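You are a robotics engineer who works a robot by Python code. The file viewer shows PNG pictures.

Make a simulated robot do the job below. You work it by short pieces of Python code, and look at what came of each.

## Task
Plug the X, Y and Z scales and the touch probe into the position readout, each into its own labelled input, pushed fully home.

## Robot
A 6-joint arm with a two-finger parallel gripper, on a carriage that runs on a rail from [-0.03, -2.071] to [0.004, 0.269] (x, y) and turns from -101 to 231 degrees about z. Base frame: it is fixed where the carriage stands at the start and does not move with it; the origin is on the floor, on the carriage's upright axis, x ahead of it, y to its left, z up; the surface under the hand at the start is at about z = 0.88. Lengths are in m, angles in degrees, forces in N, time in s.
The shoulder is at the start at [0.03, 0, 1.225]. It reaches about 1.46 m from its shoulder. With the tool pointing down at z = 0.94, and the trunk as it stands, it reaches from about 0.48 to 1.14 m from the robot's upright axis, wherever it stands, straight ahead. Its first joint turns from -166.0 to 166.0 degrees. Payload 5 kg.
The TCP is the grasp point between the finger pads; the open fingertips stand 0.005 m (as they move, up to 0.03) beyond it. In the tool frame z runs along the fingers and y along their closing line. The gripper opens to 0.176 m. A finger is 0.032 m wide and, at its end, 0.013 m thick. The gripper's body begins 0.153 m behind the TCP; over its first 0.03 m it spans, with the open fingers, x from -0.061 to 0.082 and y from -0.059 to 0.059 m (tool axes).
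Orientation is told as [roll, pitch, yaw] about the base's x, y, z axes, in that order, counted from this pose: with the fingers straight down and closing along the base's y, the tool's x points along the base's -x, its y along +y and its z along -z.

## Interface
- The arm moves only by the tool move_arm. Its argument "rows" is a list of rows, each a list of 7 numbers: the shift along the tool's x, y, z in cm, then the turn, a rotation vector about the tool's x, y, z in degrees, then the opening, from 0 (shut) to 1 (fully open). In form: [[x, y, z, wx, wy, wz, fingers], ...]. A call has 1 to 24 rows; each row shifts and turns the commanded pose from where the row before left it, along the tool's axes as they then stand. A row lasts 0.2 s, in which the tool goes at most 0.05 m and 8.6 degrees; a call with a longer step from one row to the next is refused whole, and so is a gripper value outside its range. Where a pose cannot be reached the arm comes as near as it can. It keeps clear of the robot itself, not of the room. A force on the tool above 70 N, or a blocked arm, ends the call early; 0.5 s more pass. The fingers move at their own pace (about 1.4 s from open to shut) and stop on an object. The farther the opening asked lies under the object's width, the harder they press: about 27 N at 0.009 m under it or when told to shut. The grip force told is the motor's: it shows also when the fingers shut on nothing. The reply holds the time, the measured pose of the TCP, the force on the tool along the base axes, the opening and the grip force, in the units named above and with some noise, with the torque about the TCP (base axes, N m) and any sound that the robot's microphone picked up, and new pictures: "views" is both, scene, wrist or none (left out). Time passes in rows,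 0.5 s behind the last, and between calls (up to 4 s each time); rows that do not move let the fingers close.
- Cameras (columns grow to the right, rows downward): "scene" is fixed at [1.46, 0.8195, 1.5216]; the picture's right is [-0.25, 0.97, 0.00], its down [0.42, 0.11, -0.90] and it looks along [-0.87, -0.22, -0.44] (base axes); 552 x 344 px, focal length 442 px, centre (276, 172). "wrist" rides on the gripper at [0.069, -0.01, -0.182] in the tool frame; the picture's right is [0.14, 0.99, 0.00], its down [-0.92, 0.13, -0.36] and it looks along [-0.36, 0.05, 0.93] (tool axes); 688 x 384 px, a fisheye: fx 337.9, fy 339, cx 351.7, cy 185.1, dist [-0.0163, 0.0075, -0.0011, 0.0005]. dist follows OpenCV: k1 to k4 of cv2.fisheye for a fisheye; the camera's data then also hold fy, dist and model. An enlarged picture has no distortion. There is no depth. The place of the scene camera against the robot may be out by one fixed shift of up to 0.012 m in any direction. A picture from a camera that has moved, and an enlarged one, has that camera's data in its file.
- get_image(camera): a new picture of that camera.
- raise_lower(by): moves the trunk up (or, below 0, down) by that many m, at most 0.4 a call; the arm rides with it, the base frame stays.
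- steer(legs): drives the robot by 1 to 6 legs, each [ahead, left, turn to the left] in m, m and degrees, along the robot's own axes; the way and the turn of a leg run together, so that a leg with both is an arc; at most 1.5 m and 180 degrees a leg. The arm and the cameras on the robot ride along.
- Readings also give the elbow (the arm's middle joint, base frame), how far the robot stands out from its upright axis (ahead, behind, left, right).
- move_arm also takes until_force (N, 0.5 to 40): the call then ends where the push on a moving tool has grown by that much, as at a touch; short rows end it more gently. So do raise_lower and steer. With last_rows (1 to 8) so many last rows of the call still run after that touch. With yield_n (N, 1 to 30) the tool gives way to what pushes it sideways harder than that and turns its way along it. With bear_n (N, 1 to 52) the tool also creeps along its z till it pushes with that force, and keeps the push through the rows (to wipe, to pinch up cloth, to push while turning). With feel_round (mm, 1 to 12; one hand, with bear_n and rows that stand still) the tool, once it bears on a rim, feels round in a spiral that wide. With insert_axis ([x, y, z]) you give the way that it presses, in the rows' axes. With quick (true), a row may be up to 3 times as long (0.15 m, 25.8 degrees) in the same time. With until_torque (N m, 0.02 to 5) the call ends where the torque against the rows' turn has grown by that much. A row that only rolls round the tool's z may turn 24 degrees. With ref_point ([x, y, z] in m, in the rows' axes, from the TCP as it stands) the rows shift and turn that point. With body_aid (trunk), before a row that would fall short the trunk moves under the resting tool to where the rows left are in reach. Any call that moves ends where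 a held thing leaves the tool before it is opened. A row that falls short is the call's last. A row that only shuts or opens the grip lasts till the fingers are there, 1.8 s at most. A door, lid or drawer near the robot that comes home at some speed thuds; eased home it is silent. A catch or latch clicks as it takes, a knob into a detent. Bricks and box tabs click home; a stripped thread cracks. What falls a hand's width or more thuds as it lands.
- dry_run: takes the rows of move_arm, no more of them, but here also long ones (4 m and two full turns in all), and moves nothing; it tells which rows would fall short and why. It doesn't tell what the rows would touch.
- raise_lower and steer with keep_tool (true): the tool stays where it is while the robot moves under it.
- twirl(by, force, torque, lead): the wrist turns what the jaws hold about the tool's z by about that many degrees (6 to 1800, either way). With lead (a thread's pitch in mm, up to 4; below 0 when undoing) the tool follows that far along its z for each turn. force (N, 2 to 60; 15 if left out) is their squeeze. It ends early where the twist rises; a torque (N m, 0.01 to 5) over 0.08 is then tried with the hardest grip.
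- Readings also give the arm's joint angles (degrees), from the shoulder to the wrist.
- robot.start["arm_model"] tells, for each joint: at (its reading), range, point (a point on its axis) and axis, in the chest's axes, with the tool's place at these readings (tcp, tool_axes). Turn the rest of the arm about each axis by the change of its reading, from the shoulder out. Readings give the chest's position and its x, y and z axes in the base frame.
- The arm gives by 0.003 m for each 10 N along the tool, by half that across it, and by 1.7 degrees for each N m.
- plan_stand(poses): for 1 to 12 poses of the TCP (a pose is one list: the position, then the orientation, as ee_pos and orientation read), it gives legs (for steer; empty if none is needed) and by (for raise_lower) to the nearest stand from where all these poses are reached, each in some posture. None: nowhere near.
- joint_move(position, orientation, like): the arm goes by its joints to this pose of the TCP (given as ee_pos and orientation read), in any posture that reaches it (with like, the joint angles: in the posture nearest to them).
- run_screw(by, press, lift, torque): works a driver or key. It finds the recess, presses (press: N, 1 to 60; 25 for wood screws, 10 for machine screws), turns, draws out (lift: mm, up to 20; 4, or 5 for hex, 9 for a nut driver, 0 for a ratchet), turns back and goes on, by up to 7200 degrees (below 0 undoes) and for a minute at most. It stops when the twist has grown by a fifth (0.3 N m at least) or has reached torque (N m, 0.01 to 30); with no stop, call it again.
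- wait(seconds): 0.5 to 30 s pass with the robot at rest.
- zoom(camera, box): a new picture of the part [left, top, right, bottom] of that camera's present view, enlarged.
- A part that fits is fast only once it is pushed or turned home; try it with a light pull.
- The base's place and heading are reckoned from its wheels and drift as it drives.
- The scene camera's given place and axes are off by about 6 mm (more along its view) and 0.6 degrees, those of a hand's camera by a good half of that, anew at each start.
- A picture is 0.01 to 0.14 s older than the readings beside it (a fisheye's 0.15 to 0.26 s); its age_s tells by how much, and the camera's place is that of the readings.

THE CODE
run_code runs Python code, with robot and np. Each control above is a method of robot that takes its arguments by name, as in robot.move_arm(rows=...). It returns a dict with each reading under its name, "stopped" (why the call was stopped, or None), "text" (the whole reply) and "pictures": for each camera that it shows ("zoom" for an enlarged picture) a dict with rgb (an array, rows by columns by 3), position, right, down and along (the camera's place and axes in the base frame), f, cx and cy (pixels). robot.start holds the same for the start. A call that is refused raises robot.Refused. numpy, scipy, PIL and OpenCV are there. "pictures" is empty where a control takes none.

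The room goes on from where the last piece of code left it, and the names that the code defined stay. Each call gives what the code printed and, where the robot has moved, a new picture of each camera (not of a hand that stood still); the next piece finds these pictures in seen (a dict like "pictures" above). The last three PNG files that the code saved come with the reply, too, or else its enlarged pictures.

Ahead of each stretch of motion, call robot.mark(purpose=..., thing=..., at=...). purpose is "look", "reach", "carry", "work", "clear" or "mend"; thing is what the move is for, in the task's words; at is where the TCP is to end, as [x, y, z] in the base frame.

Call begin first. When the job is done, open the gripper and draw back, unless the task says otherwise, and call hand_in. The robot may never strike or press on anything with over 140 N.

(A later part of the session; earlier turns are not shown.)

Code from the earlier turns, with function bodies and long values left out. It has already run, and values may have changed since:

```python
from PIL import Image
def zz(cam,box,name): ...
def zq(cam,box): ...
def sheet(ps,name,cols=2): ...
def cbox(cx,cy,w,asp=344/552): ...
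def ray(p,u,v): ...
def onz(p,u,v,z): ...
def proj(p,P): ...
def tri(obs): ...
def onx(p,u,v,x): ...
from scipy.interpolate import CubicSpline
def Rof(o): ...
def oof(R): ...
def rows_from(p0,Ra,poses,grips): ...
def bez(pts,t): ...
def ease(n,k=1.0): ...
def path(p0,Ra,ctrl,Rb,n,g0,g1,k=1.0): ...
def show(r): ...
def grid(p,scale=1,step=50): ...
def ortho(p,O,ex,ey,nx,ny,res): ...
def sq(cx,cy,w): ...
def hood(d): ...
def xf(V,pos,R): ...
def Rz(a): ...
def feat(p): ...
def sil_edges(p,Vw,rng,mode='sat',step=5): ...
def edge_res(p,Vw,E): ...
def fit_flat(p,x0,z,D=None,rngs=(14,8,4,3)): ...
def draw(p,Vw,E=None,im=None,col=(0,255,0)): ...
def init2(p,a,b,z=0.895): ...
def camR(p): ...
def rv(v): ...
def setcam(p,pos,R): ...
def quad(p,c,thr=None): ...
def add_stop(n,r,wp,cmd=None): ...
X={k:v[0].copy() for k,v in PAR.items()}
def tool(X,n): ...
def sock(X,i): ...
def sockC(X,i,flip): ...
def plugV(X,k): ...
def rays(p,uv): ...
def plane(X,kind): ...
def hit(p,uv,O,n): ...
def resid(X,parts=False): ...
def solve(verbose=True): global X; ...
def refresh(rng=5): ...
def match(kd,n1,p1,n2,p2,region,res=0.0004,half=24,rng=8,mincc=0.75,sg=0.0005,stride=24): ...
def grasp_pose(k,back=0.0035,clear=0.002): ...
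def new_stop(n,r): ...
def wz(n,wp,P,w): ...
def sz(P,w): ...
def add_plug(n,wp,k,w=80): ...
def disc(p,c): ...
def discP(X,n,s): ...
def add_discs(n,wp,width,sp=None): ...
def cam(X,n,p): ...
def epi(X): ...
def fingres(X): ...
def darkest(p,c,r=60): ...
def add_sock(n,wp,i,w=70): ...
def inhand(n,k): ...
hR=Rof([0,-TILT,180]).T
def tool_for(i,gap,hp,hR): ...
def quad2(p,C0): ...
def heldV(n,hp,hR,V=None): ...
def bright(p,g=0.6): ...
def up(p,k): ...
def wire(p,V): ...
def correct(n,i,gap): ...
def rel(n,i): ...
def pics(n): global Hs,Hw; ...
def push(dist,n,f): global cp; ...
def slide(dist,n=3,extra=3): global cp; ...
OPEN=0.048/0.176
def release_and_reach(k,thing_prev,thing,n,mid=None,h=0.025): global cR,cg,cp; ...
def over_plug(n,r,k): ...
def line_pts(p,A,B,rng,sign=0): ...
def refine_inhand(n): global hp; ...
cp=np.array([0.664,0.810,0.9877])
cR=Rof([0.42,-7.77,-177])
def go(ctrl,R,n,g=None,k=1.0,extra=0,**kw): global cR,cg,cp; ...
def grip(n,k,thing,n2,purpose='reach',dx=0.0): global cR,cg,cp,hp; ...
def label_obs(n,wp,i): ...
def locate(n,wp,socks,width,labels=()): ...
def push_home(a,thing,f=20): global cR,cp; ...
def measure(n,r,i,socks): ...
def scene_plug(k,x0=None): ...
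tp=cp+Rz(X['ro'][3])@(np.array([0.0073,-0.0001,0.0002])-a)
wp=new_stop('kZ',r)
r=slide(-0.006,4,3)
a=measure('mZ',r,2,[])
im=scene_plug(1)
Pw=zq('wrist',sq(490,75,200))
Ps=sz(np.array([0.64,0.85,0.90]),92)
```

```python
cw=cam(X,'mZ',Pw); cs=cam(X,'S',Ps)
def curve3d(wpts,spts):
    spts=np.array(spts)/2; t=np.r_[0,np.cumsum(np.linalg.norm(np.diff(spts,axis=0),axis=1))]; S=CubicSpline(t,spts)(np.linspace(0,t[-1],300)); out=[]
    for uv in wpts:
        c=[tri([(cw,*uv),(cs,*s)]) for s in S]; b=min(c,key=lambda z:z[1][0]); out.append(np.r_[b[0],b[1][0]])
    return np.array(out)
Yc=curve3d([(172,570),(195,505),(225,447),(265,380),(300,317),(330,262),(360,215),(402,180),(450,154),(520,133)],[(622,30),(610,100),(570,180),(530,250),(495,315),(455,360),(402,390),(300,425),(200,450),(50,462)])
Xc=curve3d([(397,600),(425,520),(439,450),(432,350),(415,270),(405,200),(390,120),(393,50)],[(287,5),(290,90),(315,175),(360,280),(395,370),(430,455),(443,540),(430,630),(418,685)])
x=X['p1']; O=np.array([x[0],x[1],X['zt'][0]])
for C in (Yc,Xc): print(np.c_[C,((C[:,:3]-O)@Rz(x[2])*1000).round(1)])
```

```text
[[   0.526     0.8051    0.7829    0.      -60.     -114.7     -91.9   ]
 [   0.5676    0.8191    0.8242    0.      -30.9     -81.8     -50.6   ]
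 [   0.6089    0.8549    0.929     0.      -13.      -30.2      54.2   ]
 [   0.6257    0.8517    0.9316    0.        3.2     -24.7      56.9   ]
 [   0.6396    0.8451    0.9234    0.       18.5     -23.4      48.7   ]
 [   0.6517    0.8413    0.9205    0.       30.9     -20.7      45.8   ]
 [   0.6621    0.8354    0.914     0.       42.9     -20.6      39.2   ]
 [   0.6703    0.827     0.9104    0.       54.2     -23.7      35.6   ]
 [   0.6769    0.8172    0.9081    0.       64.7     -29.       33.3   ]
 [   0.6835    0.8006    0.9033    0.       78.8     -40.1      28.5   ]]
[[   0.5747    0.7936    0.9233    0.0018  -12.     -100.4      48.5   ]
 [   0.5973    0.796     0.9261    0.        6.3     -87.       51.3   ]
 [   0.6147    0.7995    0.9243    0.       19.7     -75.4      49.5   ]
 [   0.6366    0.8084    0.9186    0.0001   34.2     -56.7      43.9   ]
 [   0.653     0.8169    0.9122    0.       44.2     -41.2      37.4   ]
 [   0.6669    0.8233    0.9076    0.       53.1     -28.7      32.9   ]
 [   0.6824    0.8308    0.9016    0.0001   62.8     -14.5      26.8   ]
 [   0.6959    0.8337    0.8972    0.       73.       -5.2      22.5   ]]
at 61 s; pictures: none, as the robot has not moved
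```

```python
robot.mark(purpose='clear',thing='Z scale plug',at=list(map(float,cp+[0.005,0,0.035])))
r=robot.move_arm(rows=[[0,0,0,0,0,0,OPEN]]); cg=OPEN; show(r); assert r['gripper_width']>0.042
gp,gR=grasp_pose(1); pre=gp+[0,0,0.019]; side=pre+Rz(X['p1'][2])@[0,0.023,0.004]; O2=0.044/0.176
robot.mark(purpose='reach',thing='touch probe plug',at=list(map(float,gp)))
ctrl=[cp+[0.005,0,0.05],cp+[0.015,0,0.07],side+[0,0,0.09],side+[0,0,0.05],side]
rows=path(cp,cR,ctrl,gR,13,cg,O2)+path(side,gR,[side-[0,0,0.004],pre],gR,5,O2,O2)+[[0,0,0,0,0,0,O2]]*2
print(robot.dry_run(rows=rows)['text'])
r=robot.move_arm(rows=rows); show(r); assert not r['stopped']; cp=pre; cR=gR; cg=O2
over_plug('aP',r,1)
Image.fromarray(grid(sz(np.array([0.64,0.86,0.915]),92),2)['rgb']).save('b.png')
```

```text
{'stopped': None, 'time': 62.8, 'ee_pos': [0.5498, 0.9223, 0.9594], 'orientation': [-0.1, -8.8, 179.3], 'ft_force': [-0.9, -0.7, -0.8], 'moment': [0.02, 0.01, 0.0], 'gripper_width': 0.0479, 'grasp_force': 0.1, 'joint angles': [-49.6, 49.5, 0.0, 89.4, 9.2, 47.0, -136.7], 'elbow': [0.3743, 0.6598, 1.6124]}
every row is in reach
{'stopped': None, 'time': 66.8, 'ee_pos': [0.6576, 0.8623, 0.9345], 'orientation': [-0.4, -8.0, 150.1], 'ft_force': [0.2, 0.8, 0.5], 'moment': [-0.02, 0.0, -0.01], 'gripper_width': 0.0447, 'grasp_force': 0.0, 'joint angles': [-41.2, 51.6, 0.0, 87.9, 11.2, 43.3, -117.7], 'elbow': [0.4421, 0.6164, 1.5904]}
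aP [array([0.6576, 0.8623, 0.9345]), array([0.6578, 0.8628, 0.9337]), array([0.6562, 0.8625, 0.9331])] [array([ -0.4,  -8. , 150.1]), array([ -0.32,  -8.01, 150.14]), array([  0. ,  -8. , 150.1])]
wrist [  0.634    0.8739 -30.2082] 1.0484530196159492
scene [  0.6353   0.8746 -30.119 ] 0.7525016990391319 was [  0.6352   0.8746 -29.8971]
fit [  0.3101  -0.0358  -0.0708   0.0018   0.0002   0.0014   0.0405  -0.0103   0.       0.6354   0.8746 -30.1198] [0.5 0.4 1.3 0.6 0.5 0.6 1.6 0.2]
to grasp [-0.0026 -0.0004 -0.0211] true-cmd [0.0027 0.0003 0.0021] [ -0.5309  -8.1275 150.0836]
at 67 s; pictures: scene, wrist, a.png, b.png
```

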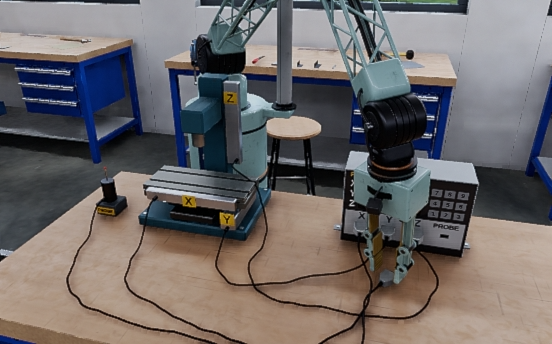

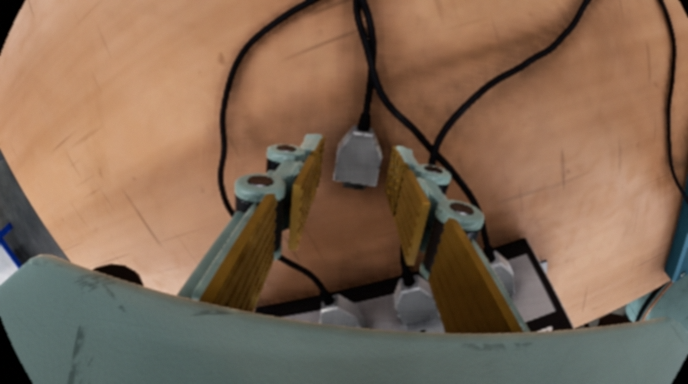

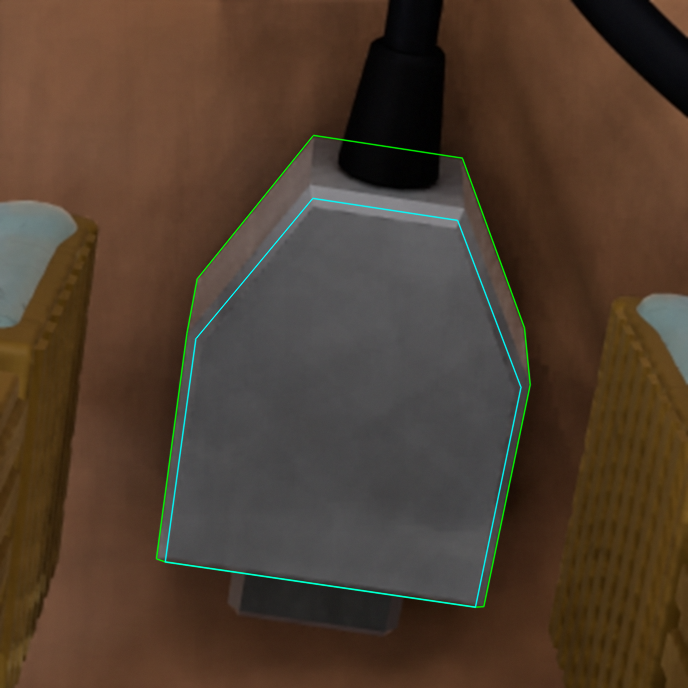

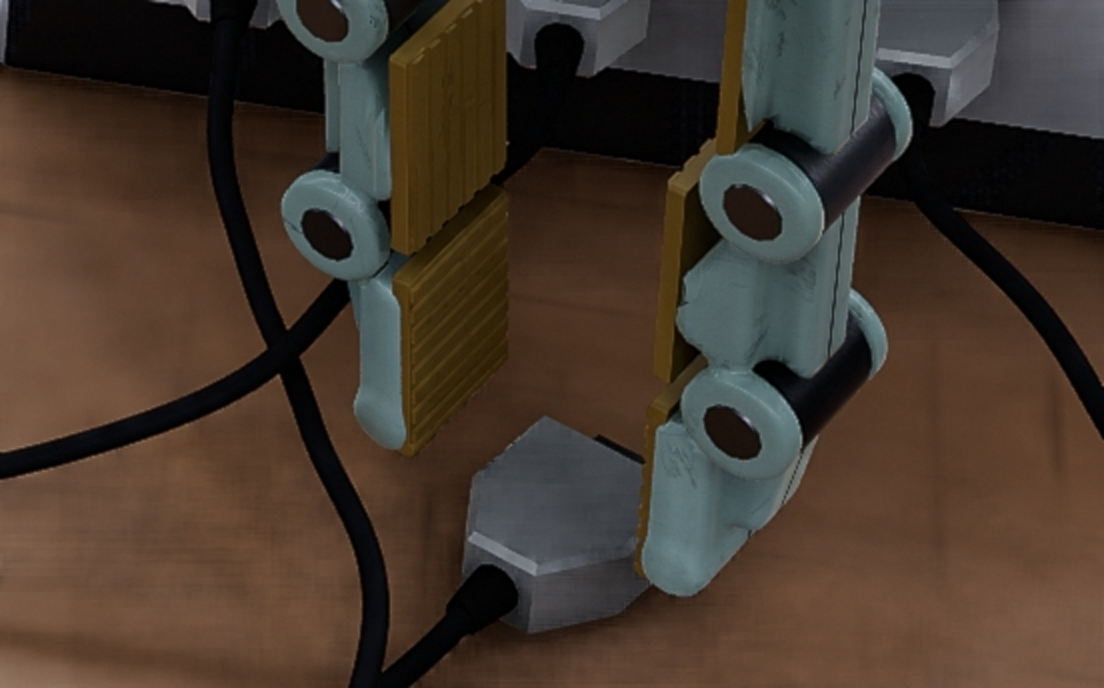

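```python
r=grip('aP',1,'touch probe plug','gP',dx=0.0008)
hp=np.array([-0.0205,0,0.034])
tp,tR=tool_for(3,0.016,hp,hR); tp=tp-[0.0005,0,0.001]; print(tp,oof(tR))
ctrl=[cp+[0.003,0.005,0.07],[0.665,0.92,1.02],[0.63,0.99,1.01],tp+[0.025,0,0.02],tp]
print(np.array([bez([cp]+ctrl,t) for t in ease(17)]))
robot.mark(purpose='carry',thing='touch probe plug',at=list(map(float,tp)))
r=go(ctrl,tR,17,0,extra=3)
wp=new_stop('iP',r); locate('iP',wp,[3],0.0321,[3]); refine_inhand('iP'); a=rel('iP',3); pics('iP')
```

```text
{'stopped': None, 'time': 68.8, 'ee_pos': [0.656, 0.8618, 0.9117], 'orientation': [-0.2, -8.1, 150.2], 'ft_force': [0.0, -0.4, -0.6], 'moment': [-0.03, 0.01, 0.02], 'gripper_width': 0.0324, 'grasp_force': 26.3, 'joint angles': [-41.3, 53.0, 0.0, 88.1, 11.4, 42.0, -117.9], 'elbow': [0.4477, 0.6229, 1.5797]}
gP [array([0.656 , 0.8618, 0.9117]), array([0.6557, 0.8622, 0.9117]), array([0.6543, 0.8617, 0.912 ])] [array([ -0.2,  -8.1, 150.2]), array([  0.11,  -7.95, 150.13]), array([  0.  ,  -8.  , 149.88])]
in hand [-0.0204  0.0003  0.0341] [-0.0207  0.      0.0354]
[0.5644 0.9872 0.959 ] [  0.      -8.     179.2424]
[[0.6545 0.862  0.9154]
 [0.6549 0.8634 0.9249]
 [0.6556 0.8669 0.9386]
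 [0.6562 0.8737 0.9543]
 [0.6559 0.8846 0.97  ]
 [0.654  0.8994 0.9835]
 [0.6496 0.917  0.9932]
 [0.6423 0.9354 0.9984]
 [0.6323 0.9526 0.999 ]
 [0.6203 0.9668 0.9955]
 [0.6076 0.9769 0.9893]
 [0.5952 0.983  0.9818]
 [0.5844 0.986  0.9743]
 [0.5756 0.987  0.9678]
 [0.5694 0.9872 0.963 ]
 [0.5657 0.9872 0.96  ]
 [0.5644 0.9872 0.959 ]]
{'stopped': None, 'time': 72.9, 'ee_pos': [0.565, 0.9875, 0.9585], 'orientation': [-0.1, -8.0, 179.0], 'ft_force': [0.1, -0.2, -0.4], 'moment': [-0.01, 0.0, -0.02], 'gripper_width': 0.0324, 'grasp_force': 27.1, 'joint angles': [-51.7, 53.4, 0.0, 79.5, 8.1, 52.2, -133.1], 'elbow': [0.3762, 0.6923, 1.5762]}
iP [array([0.565 , 0.9875, 0.9585]), array([0.565 , 0.9868, 0.9581]), array([0.5644, 0.9872, 0.959 ])] [array([ -0.1,  -8. , 179. ]), array([ -0.18,  -8.  , 179.2 ]), array([  0.  ,  -8.  , 179.24])]
label 3 0.98 -0.3 0.3
located [0.5647 0.9875 0.9591] [ -0.1275  -8.0006 179.1603] sd [0.0003 0.0001 0.0004] res [ 0.2  0.1  0.1  0.  -0.1  0.2 -0.2 -0.  -0.8 -0.  -1.8  0.1  0.4 -0.3  1.3  0.   0.2  0.1]
in hand [-0.0205  0.      0.034 ] -> [-0.0204  0.0328]
plug in socket frame mm [16.11  0.4   0.27] [ 0.13  0.   -0.1 ] true-cmd [0.3 0.3 0.1]
at 73 s; pictures: scene, wrist, a.png, b.png
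```

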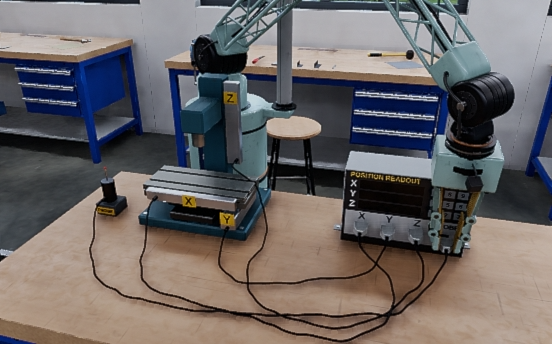

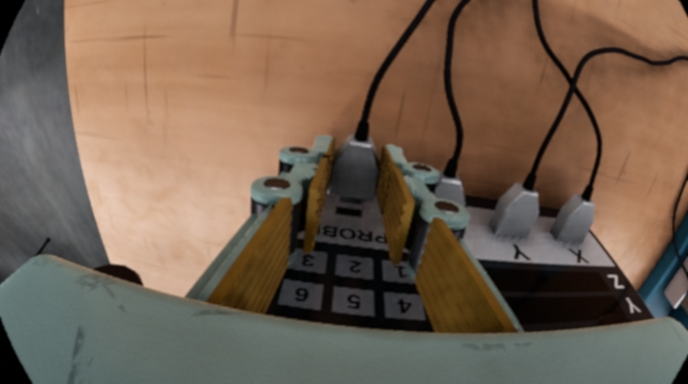

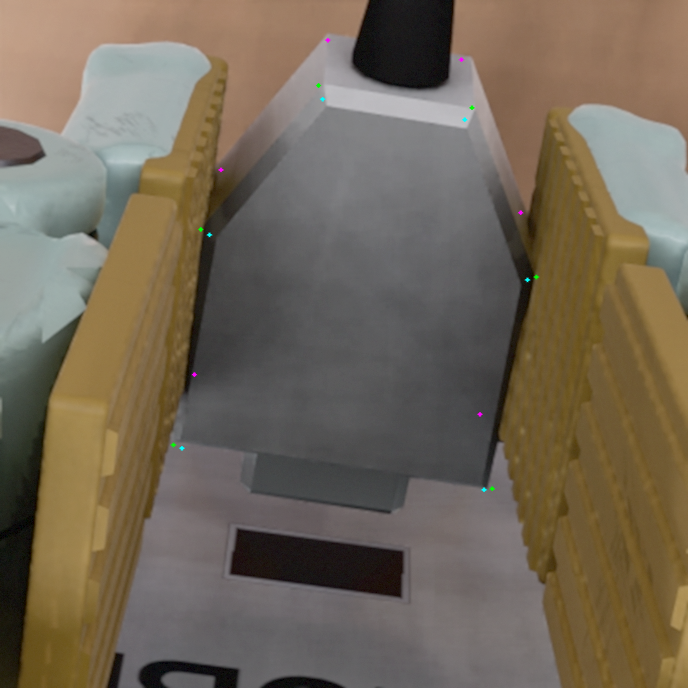

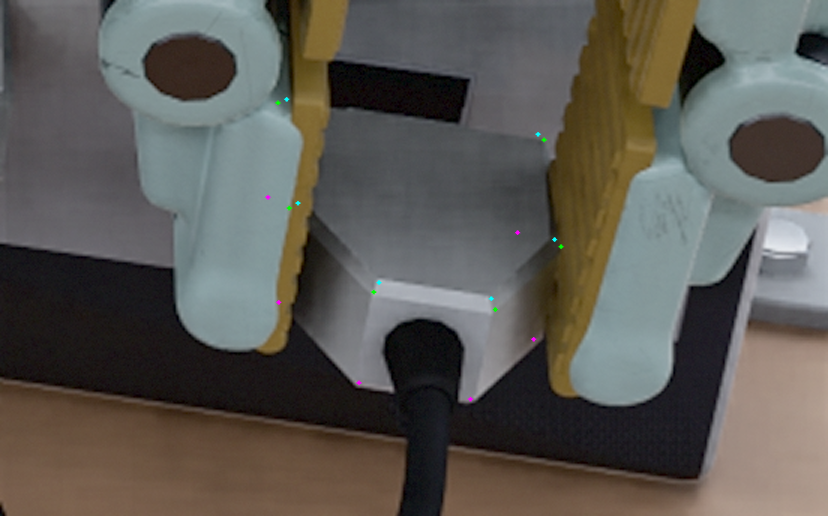

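```python
tp=cp+Rz(X['ro'][3])@(np.array([0.0078,-0.0002,0.0003])-a)
robot.mark(purpose='carry',thing='touch probe plug',at=list(map(float,tp)))
r=go([tp],cR,3,0,extra=2)
wp=new_stop('jP',r); locate('jP',wp,[],0.0321,[3]); a=rel('jP',3)
if abs(a[1])<0.0008 and abs(a[2]-0.0003)<0.0009:
    r=push_home(a+[0,0.0001,-0.0002],'touch probe plug'); print(r['text'].splitlines()[-1]); a=measure('lP',r,3,[])
else: pics('jP')
```

```text
{'stopped': None, 'time': 74.0, 'ee_pos': [0.5595, 0.9855, 0.9592], 'orientation': [-0.2, -8.0, 179.0], 'ft_force': [0.8, 0.3, -0.7], 'moment': [0.0, -0.01, -0.03], 'gripper_width': 0.0324, 'grasp_force': 26.6, 'joint angles': [-52.0, 52.9, 0.0, 80.6, 8.2, 51.6, -132.9], 'elbow': [0.3735, 0.6899, 1.5795]}
jP [array([0.5595, 0.9855, 0.9592]), array([0.5583, 0.9851, 0.961 ]), array([0.5561, 0.9867, 0.959 ])] [array([ -0.2,  -8. , 179. ]), array([ -0.07,  -7.86, 179.14]), array([  0.  ,  -8.  , 179.24])]
label 3 0.96 -0.4 1.3
located [0.5569 0.9859 0.9599] [ -0.1354  -7.9125 178.9788] sd [0.0004 0.0001 0.0005] res [ 0.4  0.3  0.9  0.3  0.3  0.3  0.7  0.5 -0.8 -0.4]
plug in socket frame mm [ 8.34 -1.15  1.08] [ 0.13 -0.09 -0.28] true-cmd [ 0.8 -0.8  0.9]
at 74 s; pictures: scene, wrist, a.png, b.png
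```

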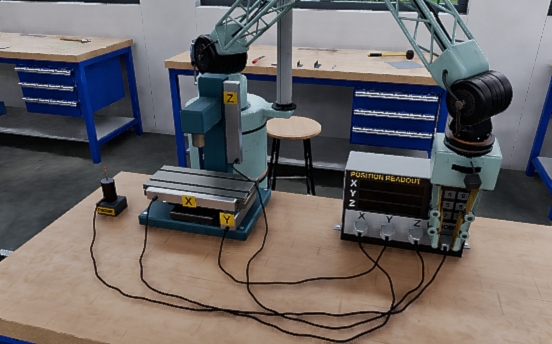

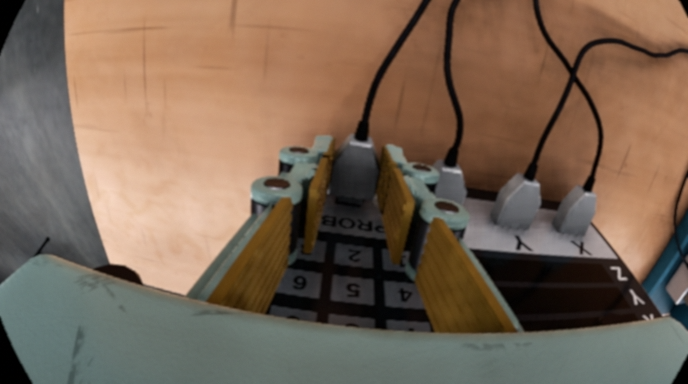

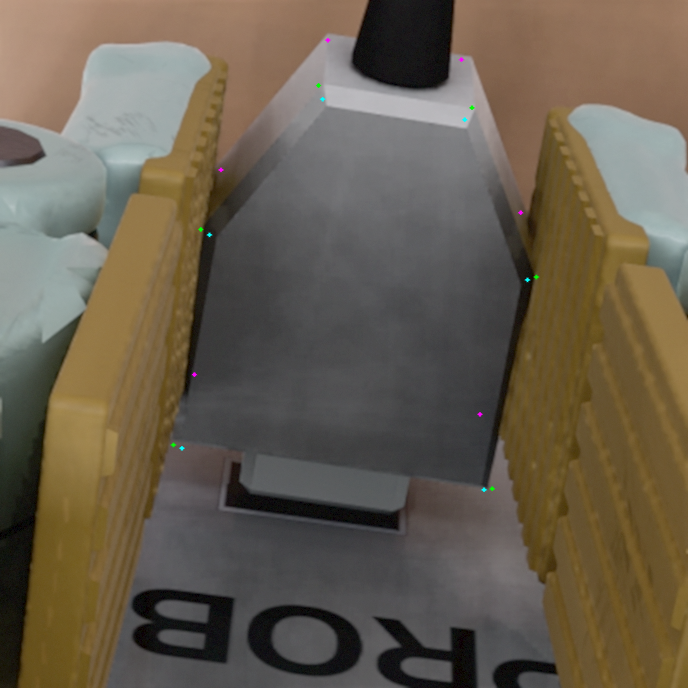

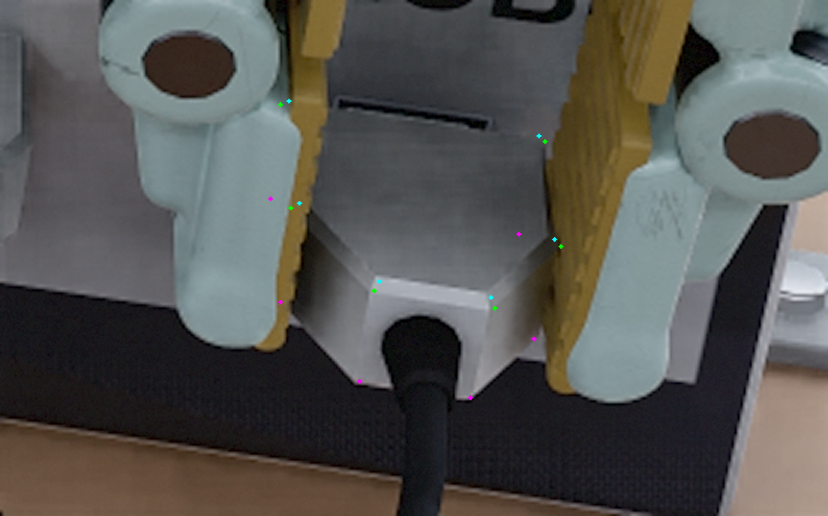

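```python
tp=cp+Rz(X['ro'][3])@(np.array([0.0074,-0.0003,0.0003])-a)
r=go([tp],cR,2,0,extra=1)
wp=new_stop('kP',r); locate('kP',wp,[],0.0321,[3]); a=rel('kP',3)
if abs(a[1]+0.0003)<0.0007 and abs(a[2]-0.0003)<0.0008:
    r=push_home(a+[0,0.0002,-0.0002],'touch probe plug'); print(r['text'].splitlines()[-1]); a=measure('lP',r,3,[])
else: pics('kP')
```

```text
{'stopped': None, 'time': 75.0, 'ee_pos': [0.5567, 0.9874, 0.9596], 'orientation': [-0.1, -8.0, 179.0], 'ft_force': [-0.7, -0.2, 0.2], 'moment': [-0.04, -0.04, -0.02], 'gripper_width': 0.0324, 'grasp_force': 26.6, 'joint angles': [-52.1, 53.0, 0.0, 80.5, 8.2, 51.6, -132.8], 'elbow': [0.3693, 0.6936, 1.5832]}
kP [array([0.5567, 0.9874, 0.9596]), array([0.5579, 0.9865, 0.9594]), array([0.5551, 0.9876, 0.9582])] [array([ -0.1,  -8. , 179. ]), array([  0.  ,  -7.85, 179.17]), array([  0.  ,  -8.  , 179.24])]
label 3 0.96 0.3 0.2
located [0.5567 0.9869 0.9599] [ -0.0226  -7.964  179.174 ] sd [0.0003 0.0001 0.0004] res [ 0.   0.1 -0.1 -0.1 -0.1  0.1 -0.3 -0.1  0.2  0.1]
plug in socket frame mm [ 8.17 -0.32  1.03] [ 0.02 -0.04 -0.07] true-cmd [ 1.6 -0.6  1.6]
{'stopped': None, 'ee_pos': [0.5486, 0.9868, 0.9595], 'orientation': [-0.2, -7.5, 179.5], 'ft_force': [13.4, -1.0, 1.8], 'mean force': [12.01, -1.98, 1.89], 'moment': [-0.06, -0.15, 0.03], 'gripper_width': 0.0324, 'heard': 'snap'}
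heard: snap
lP [array([0.5486, 0.9868, 0.9595]), array([0.5493, 0.9863, 0.9586]), array([0.5428, 0.9877, 0.9575])] [array([ -0.2,  -7.5, 179.5]), array([ -0.05,  -7.46, 179.57]), array([  0.  ,  -8.  , 179.24])]
label 3 0.99 -0.3 0.2
located [0.5482 0.987  0.9596] [ -0.2125  -7.4763 179.4168] sd [0.0003 0.0001 0.0004] res [ 0.4  0.2  0.7  0.5  0.1  0.3  0.3  0.1 -0.5 -0.3]
plug in socket frame mm [-0.07 -0.36  0.54] [ 0.21 -0.52  0.15] true-cmd [ 5.5 -0.8  2.1]
at 78 s; pictures: scene, wrist, a.png, b.png
```

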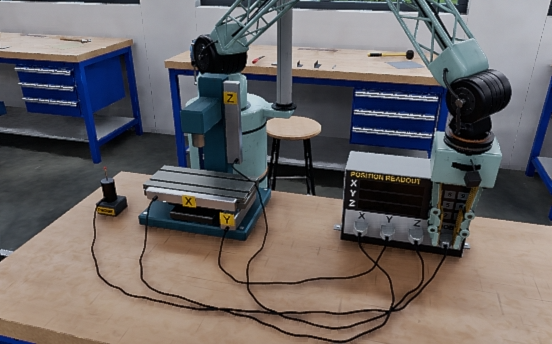

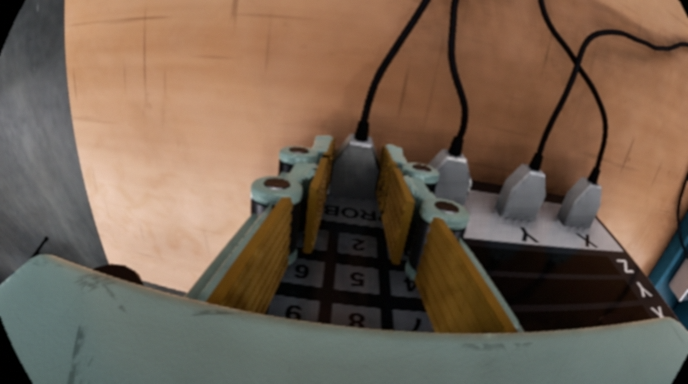

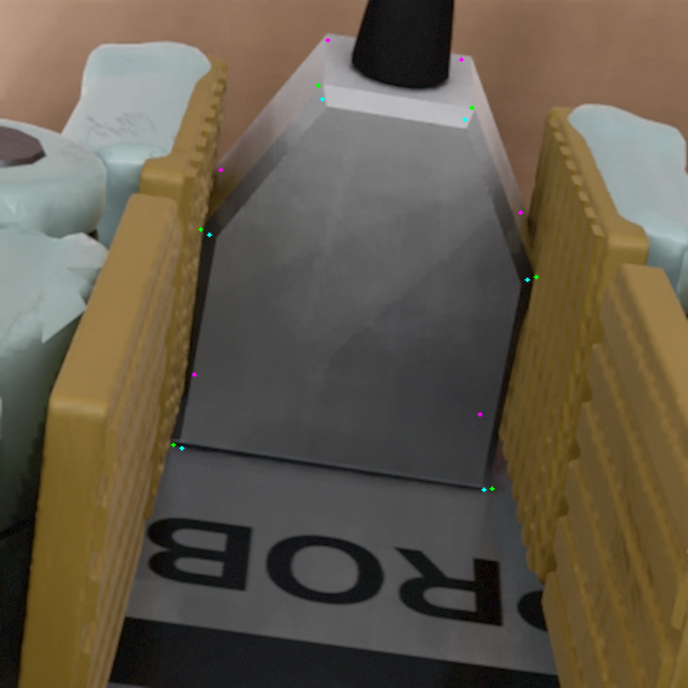

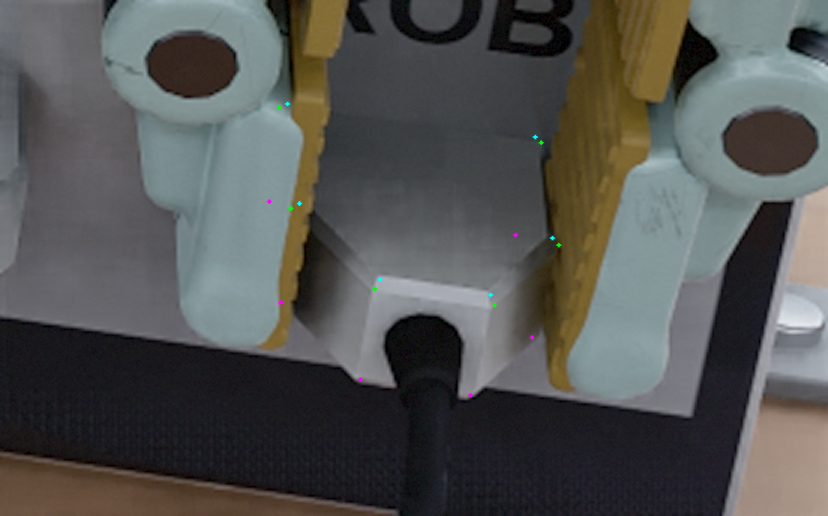

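```python
robot.mark(purpose='work',thing='touch probe plug',at=list(map(float,cp+[0.005,0,0])))
r=slide(-0.0065,4,3)
a=measure('mP',r,3,[])
assert a[0]<0.0005 and r['mean force'][0]<-1.5
end=cp+[0.09,-0.02,0.14]
robot.mark(purpose='clear',thing='touch probe plug',at=list(map(float,end)))
r=robot.move_arm(rows=[[0,0,0,0,0,0,OPEN]]); cg=OPEN; show(r); assert r['gripper_width']>0.042
rows=path(cp,cR,[cp+[0.005,0,0.06],cp+[0.03,0,0.11],end],cR,9,cg,cg)
for i,g in zip(range(4,9),[0.35,0.5,0.65,0.8,0.9]): rows[i][6]=g
r=robot.move_arm(rows=rows+[[0,0,0,0,0,0,1.0]]); cp=end; cg=1.0; show(r)
wp=new_stop('end',r)
F=[sz(sock(X,i)+[0.02,0,0.005],46) for i in range(4)]
sheet([wire(cam(X,'S',bright(p)),xf(hood(X['D']),sock(X,i)+[-0.0003,0,0.0003],Rz(X['ro'][3]))) for i,p in enumerate(F)],'a.png')
sheet([zq('scene',[70,160,290,330]),zq('scene',[250,200,480,344]),zq('scene',[70,150,160,225]),zq('scene',[320,140,500,270])],'b.png')
Image.fromarray(bright(wz('end',wp,X['ro'][:3]+[0.02,0,0],240))['rgb']).save('c.png')
```

```text
{'stopped': None, 'ee_pos': [0.5488, 0.9867, 0.9592], 'orientation': [-0.1, -8.3, 179.3], 'mean force': [-3.66, 1.99, 0.58], 'moment': [0.1, 0.1, -0.04], 'gripper_width': 0.0324, 'heard': None}
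mP [array([0.5488, 0.9867, 0.9592]), array([0.5487, 0.9866, 0.9585]), array([0.5493, 0.9877, 0.9575])] [array([ -0.1,  -8.3, 179.3]), array([  0.04,  -8.22, 179.31]), array([  0.  ,  -8.  , 179.24])]
label 3 0.99 -0.3 0.0
located [0.5486 0.987  0.9593] [ -0.0905  -8.3001 179.2886] sd [0.0003 0.0001 0.0004] res [ 0.1  0.1  0.1  0.1  0.   0.2 -0.  -0.1 -0.  -0. ]
plug in socket frame mm [-0.14 -0.38  0.6 ] [0.09 0.3  0.03] true-cmd [-0.7 -0.7  1.8]
{'stopped': None, 'time': 80.2, 'ee_pos': [0.549, 0.9867, 0.9587], 'orientation': [-0.1, -8.4, 179.3], 'ft_force': [0.1, 0.0, 1.0], 'moment': [-0.06, 0.0, 0.01], 'gripper_width': 0.048, 'grasp_force': 0.0, 'joint angles': [-52.4, 52.7, 0.0, 81.2, 8.6, 51.3, -133.0], 'elbow': [0.3692, 0.6923, 1.584]}
{'stopped': None, 'time': 82.6, 'ee_pos': [0.6413, 0.9669, 1.0986], 'orientation': [-0.2, -8.2, 179.3], 'ft_force': [0.8, -0.3, -0.3], 'moment': [0.01, 0.01, 0.02], 'gripper_width': 0.176, 'grasp_force': 0.0, 'joint angles': [-47.3, 49.5, 0.0, 68.9, 6.7, 67.0, -135.3], 'elbow': [0.3897, 0.6467, 1.6123]}
end [array([0.6413, 0.9669, 1.0986]), array([0.642 , 0.9665, 1.0984]), array([0.6393, 0.9677, 1.0975])] [array([ -0.2,  -8.2, 179.3]), array([ -0.11,  -8.19, 179.44]), array([  0.  ,  -8.  , 179.24])]
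at 83 s; pictures: scene, wrist, a.png, b.png, c.png
```

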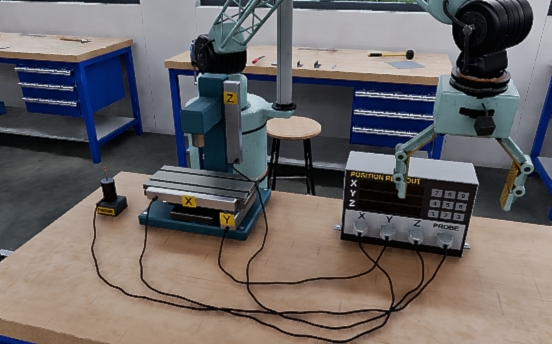

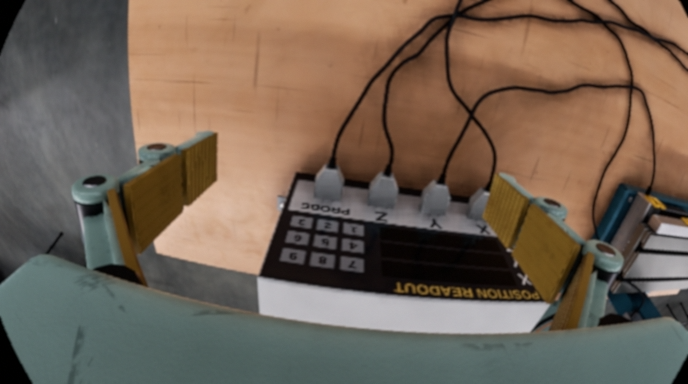

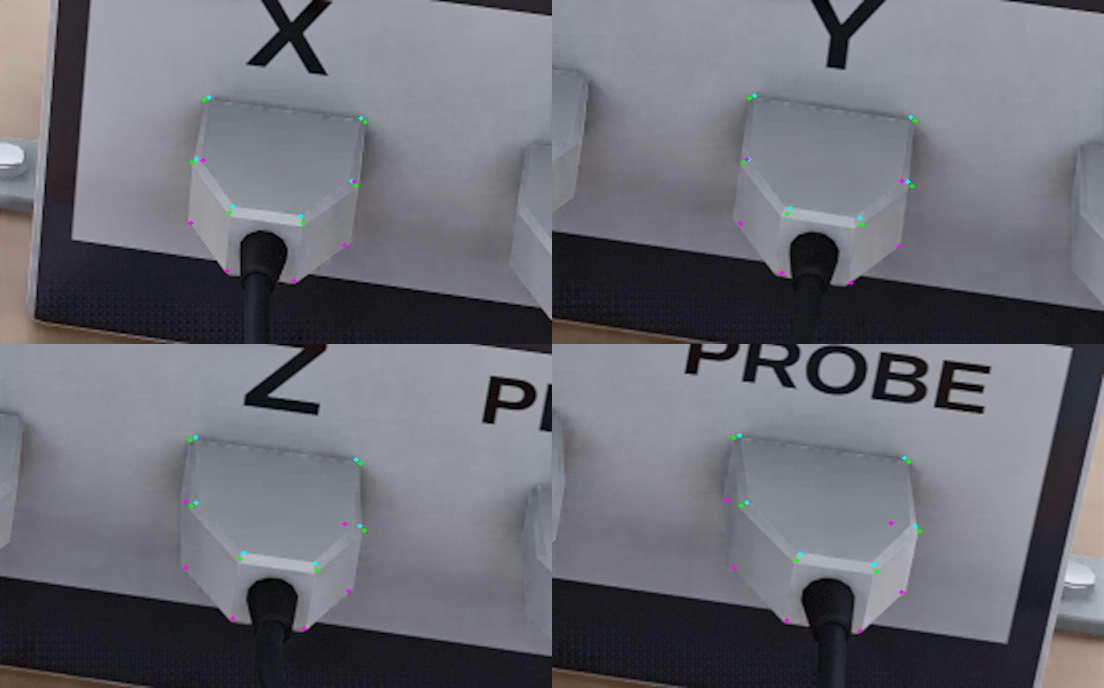

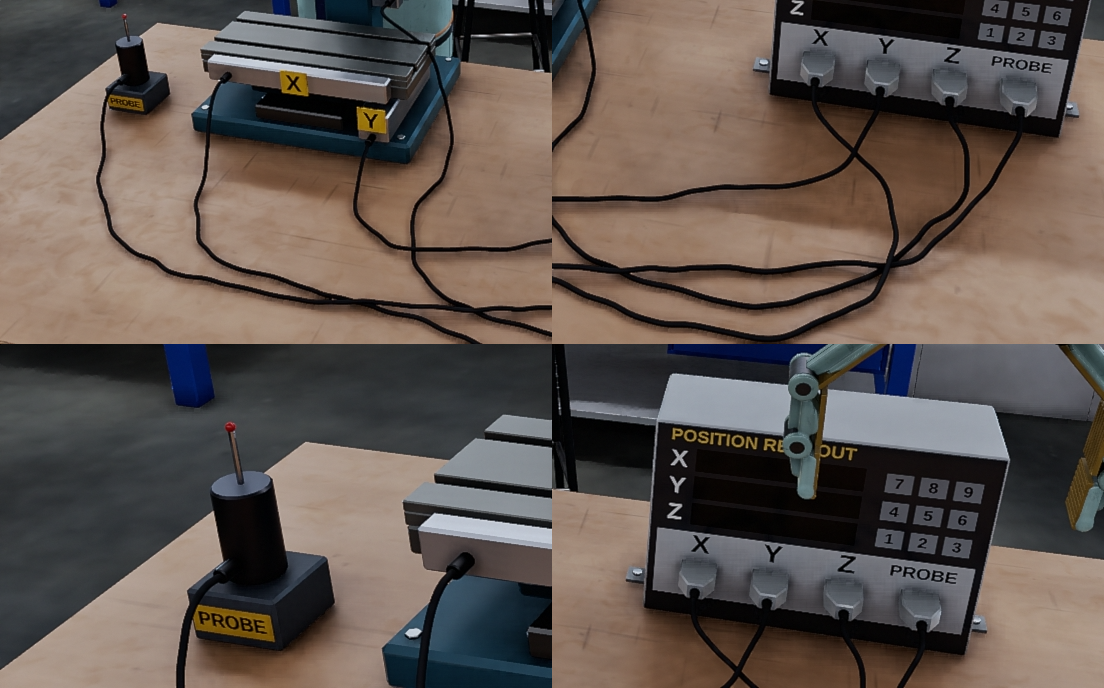

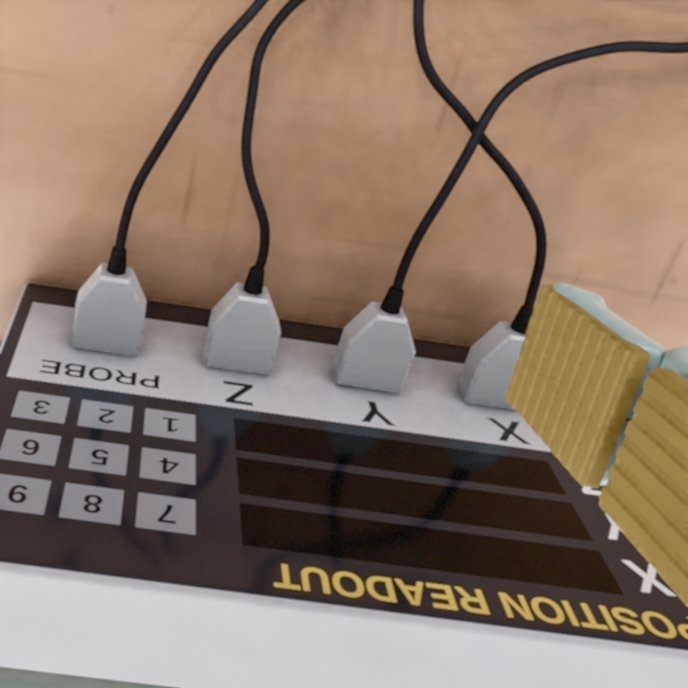

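Request:
hand_in()

```text
Handed in.
```

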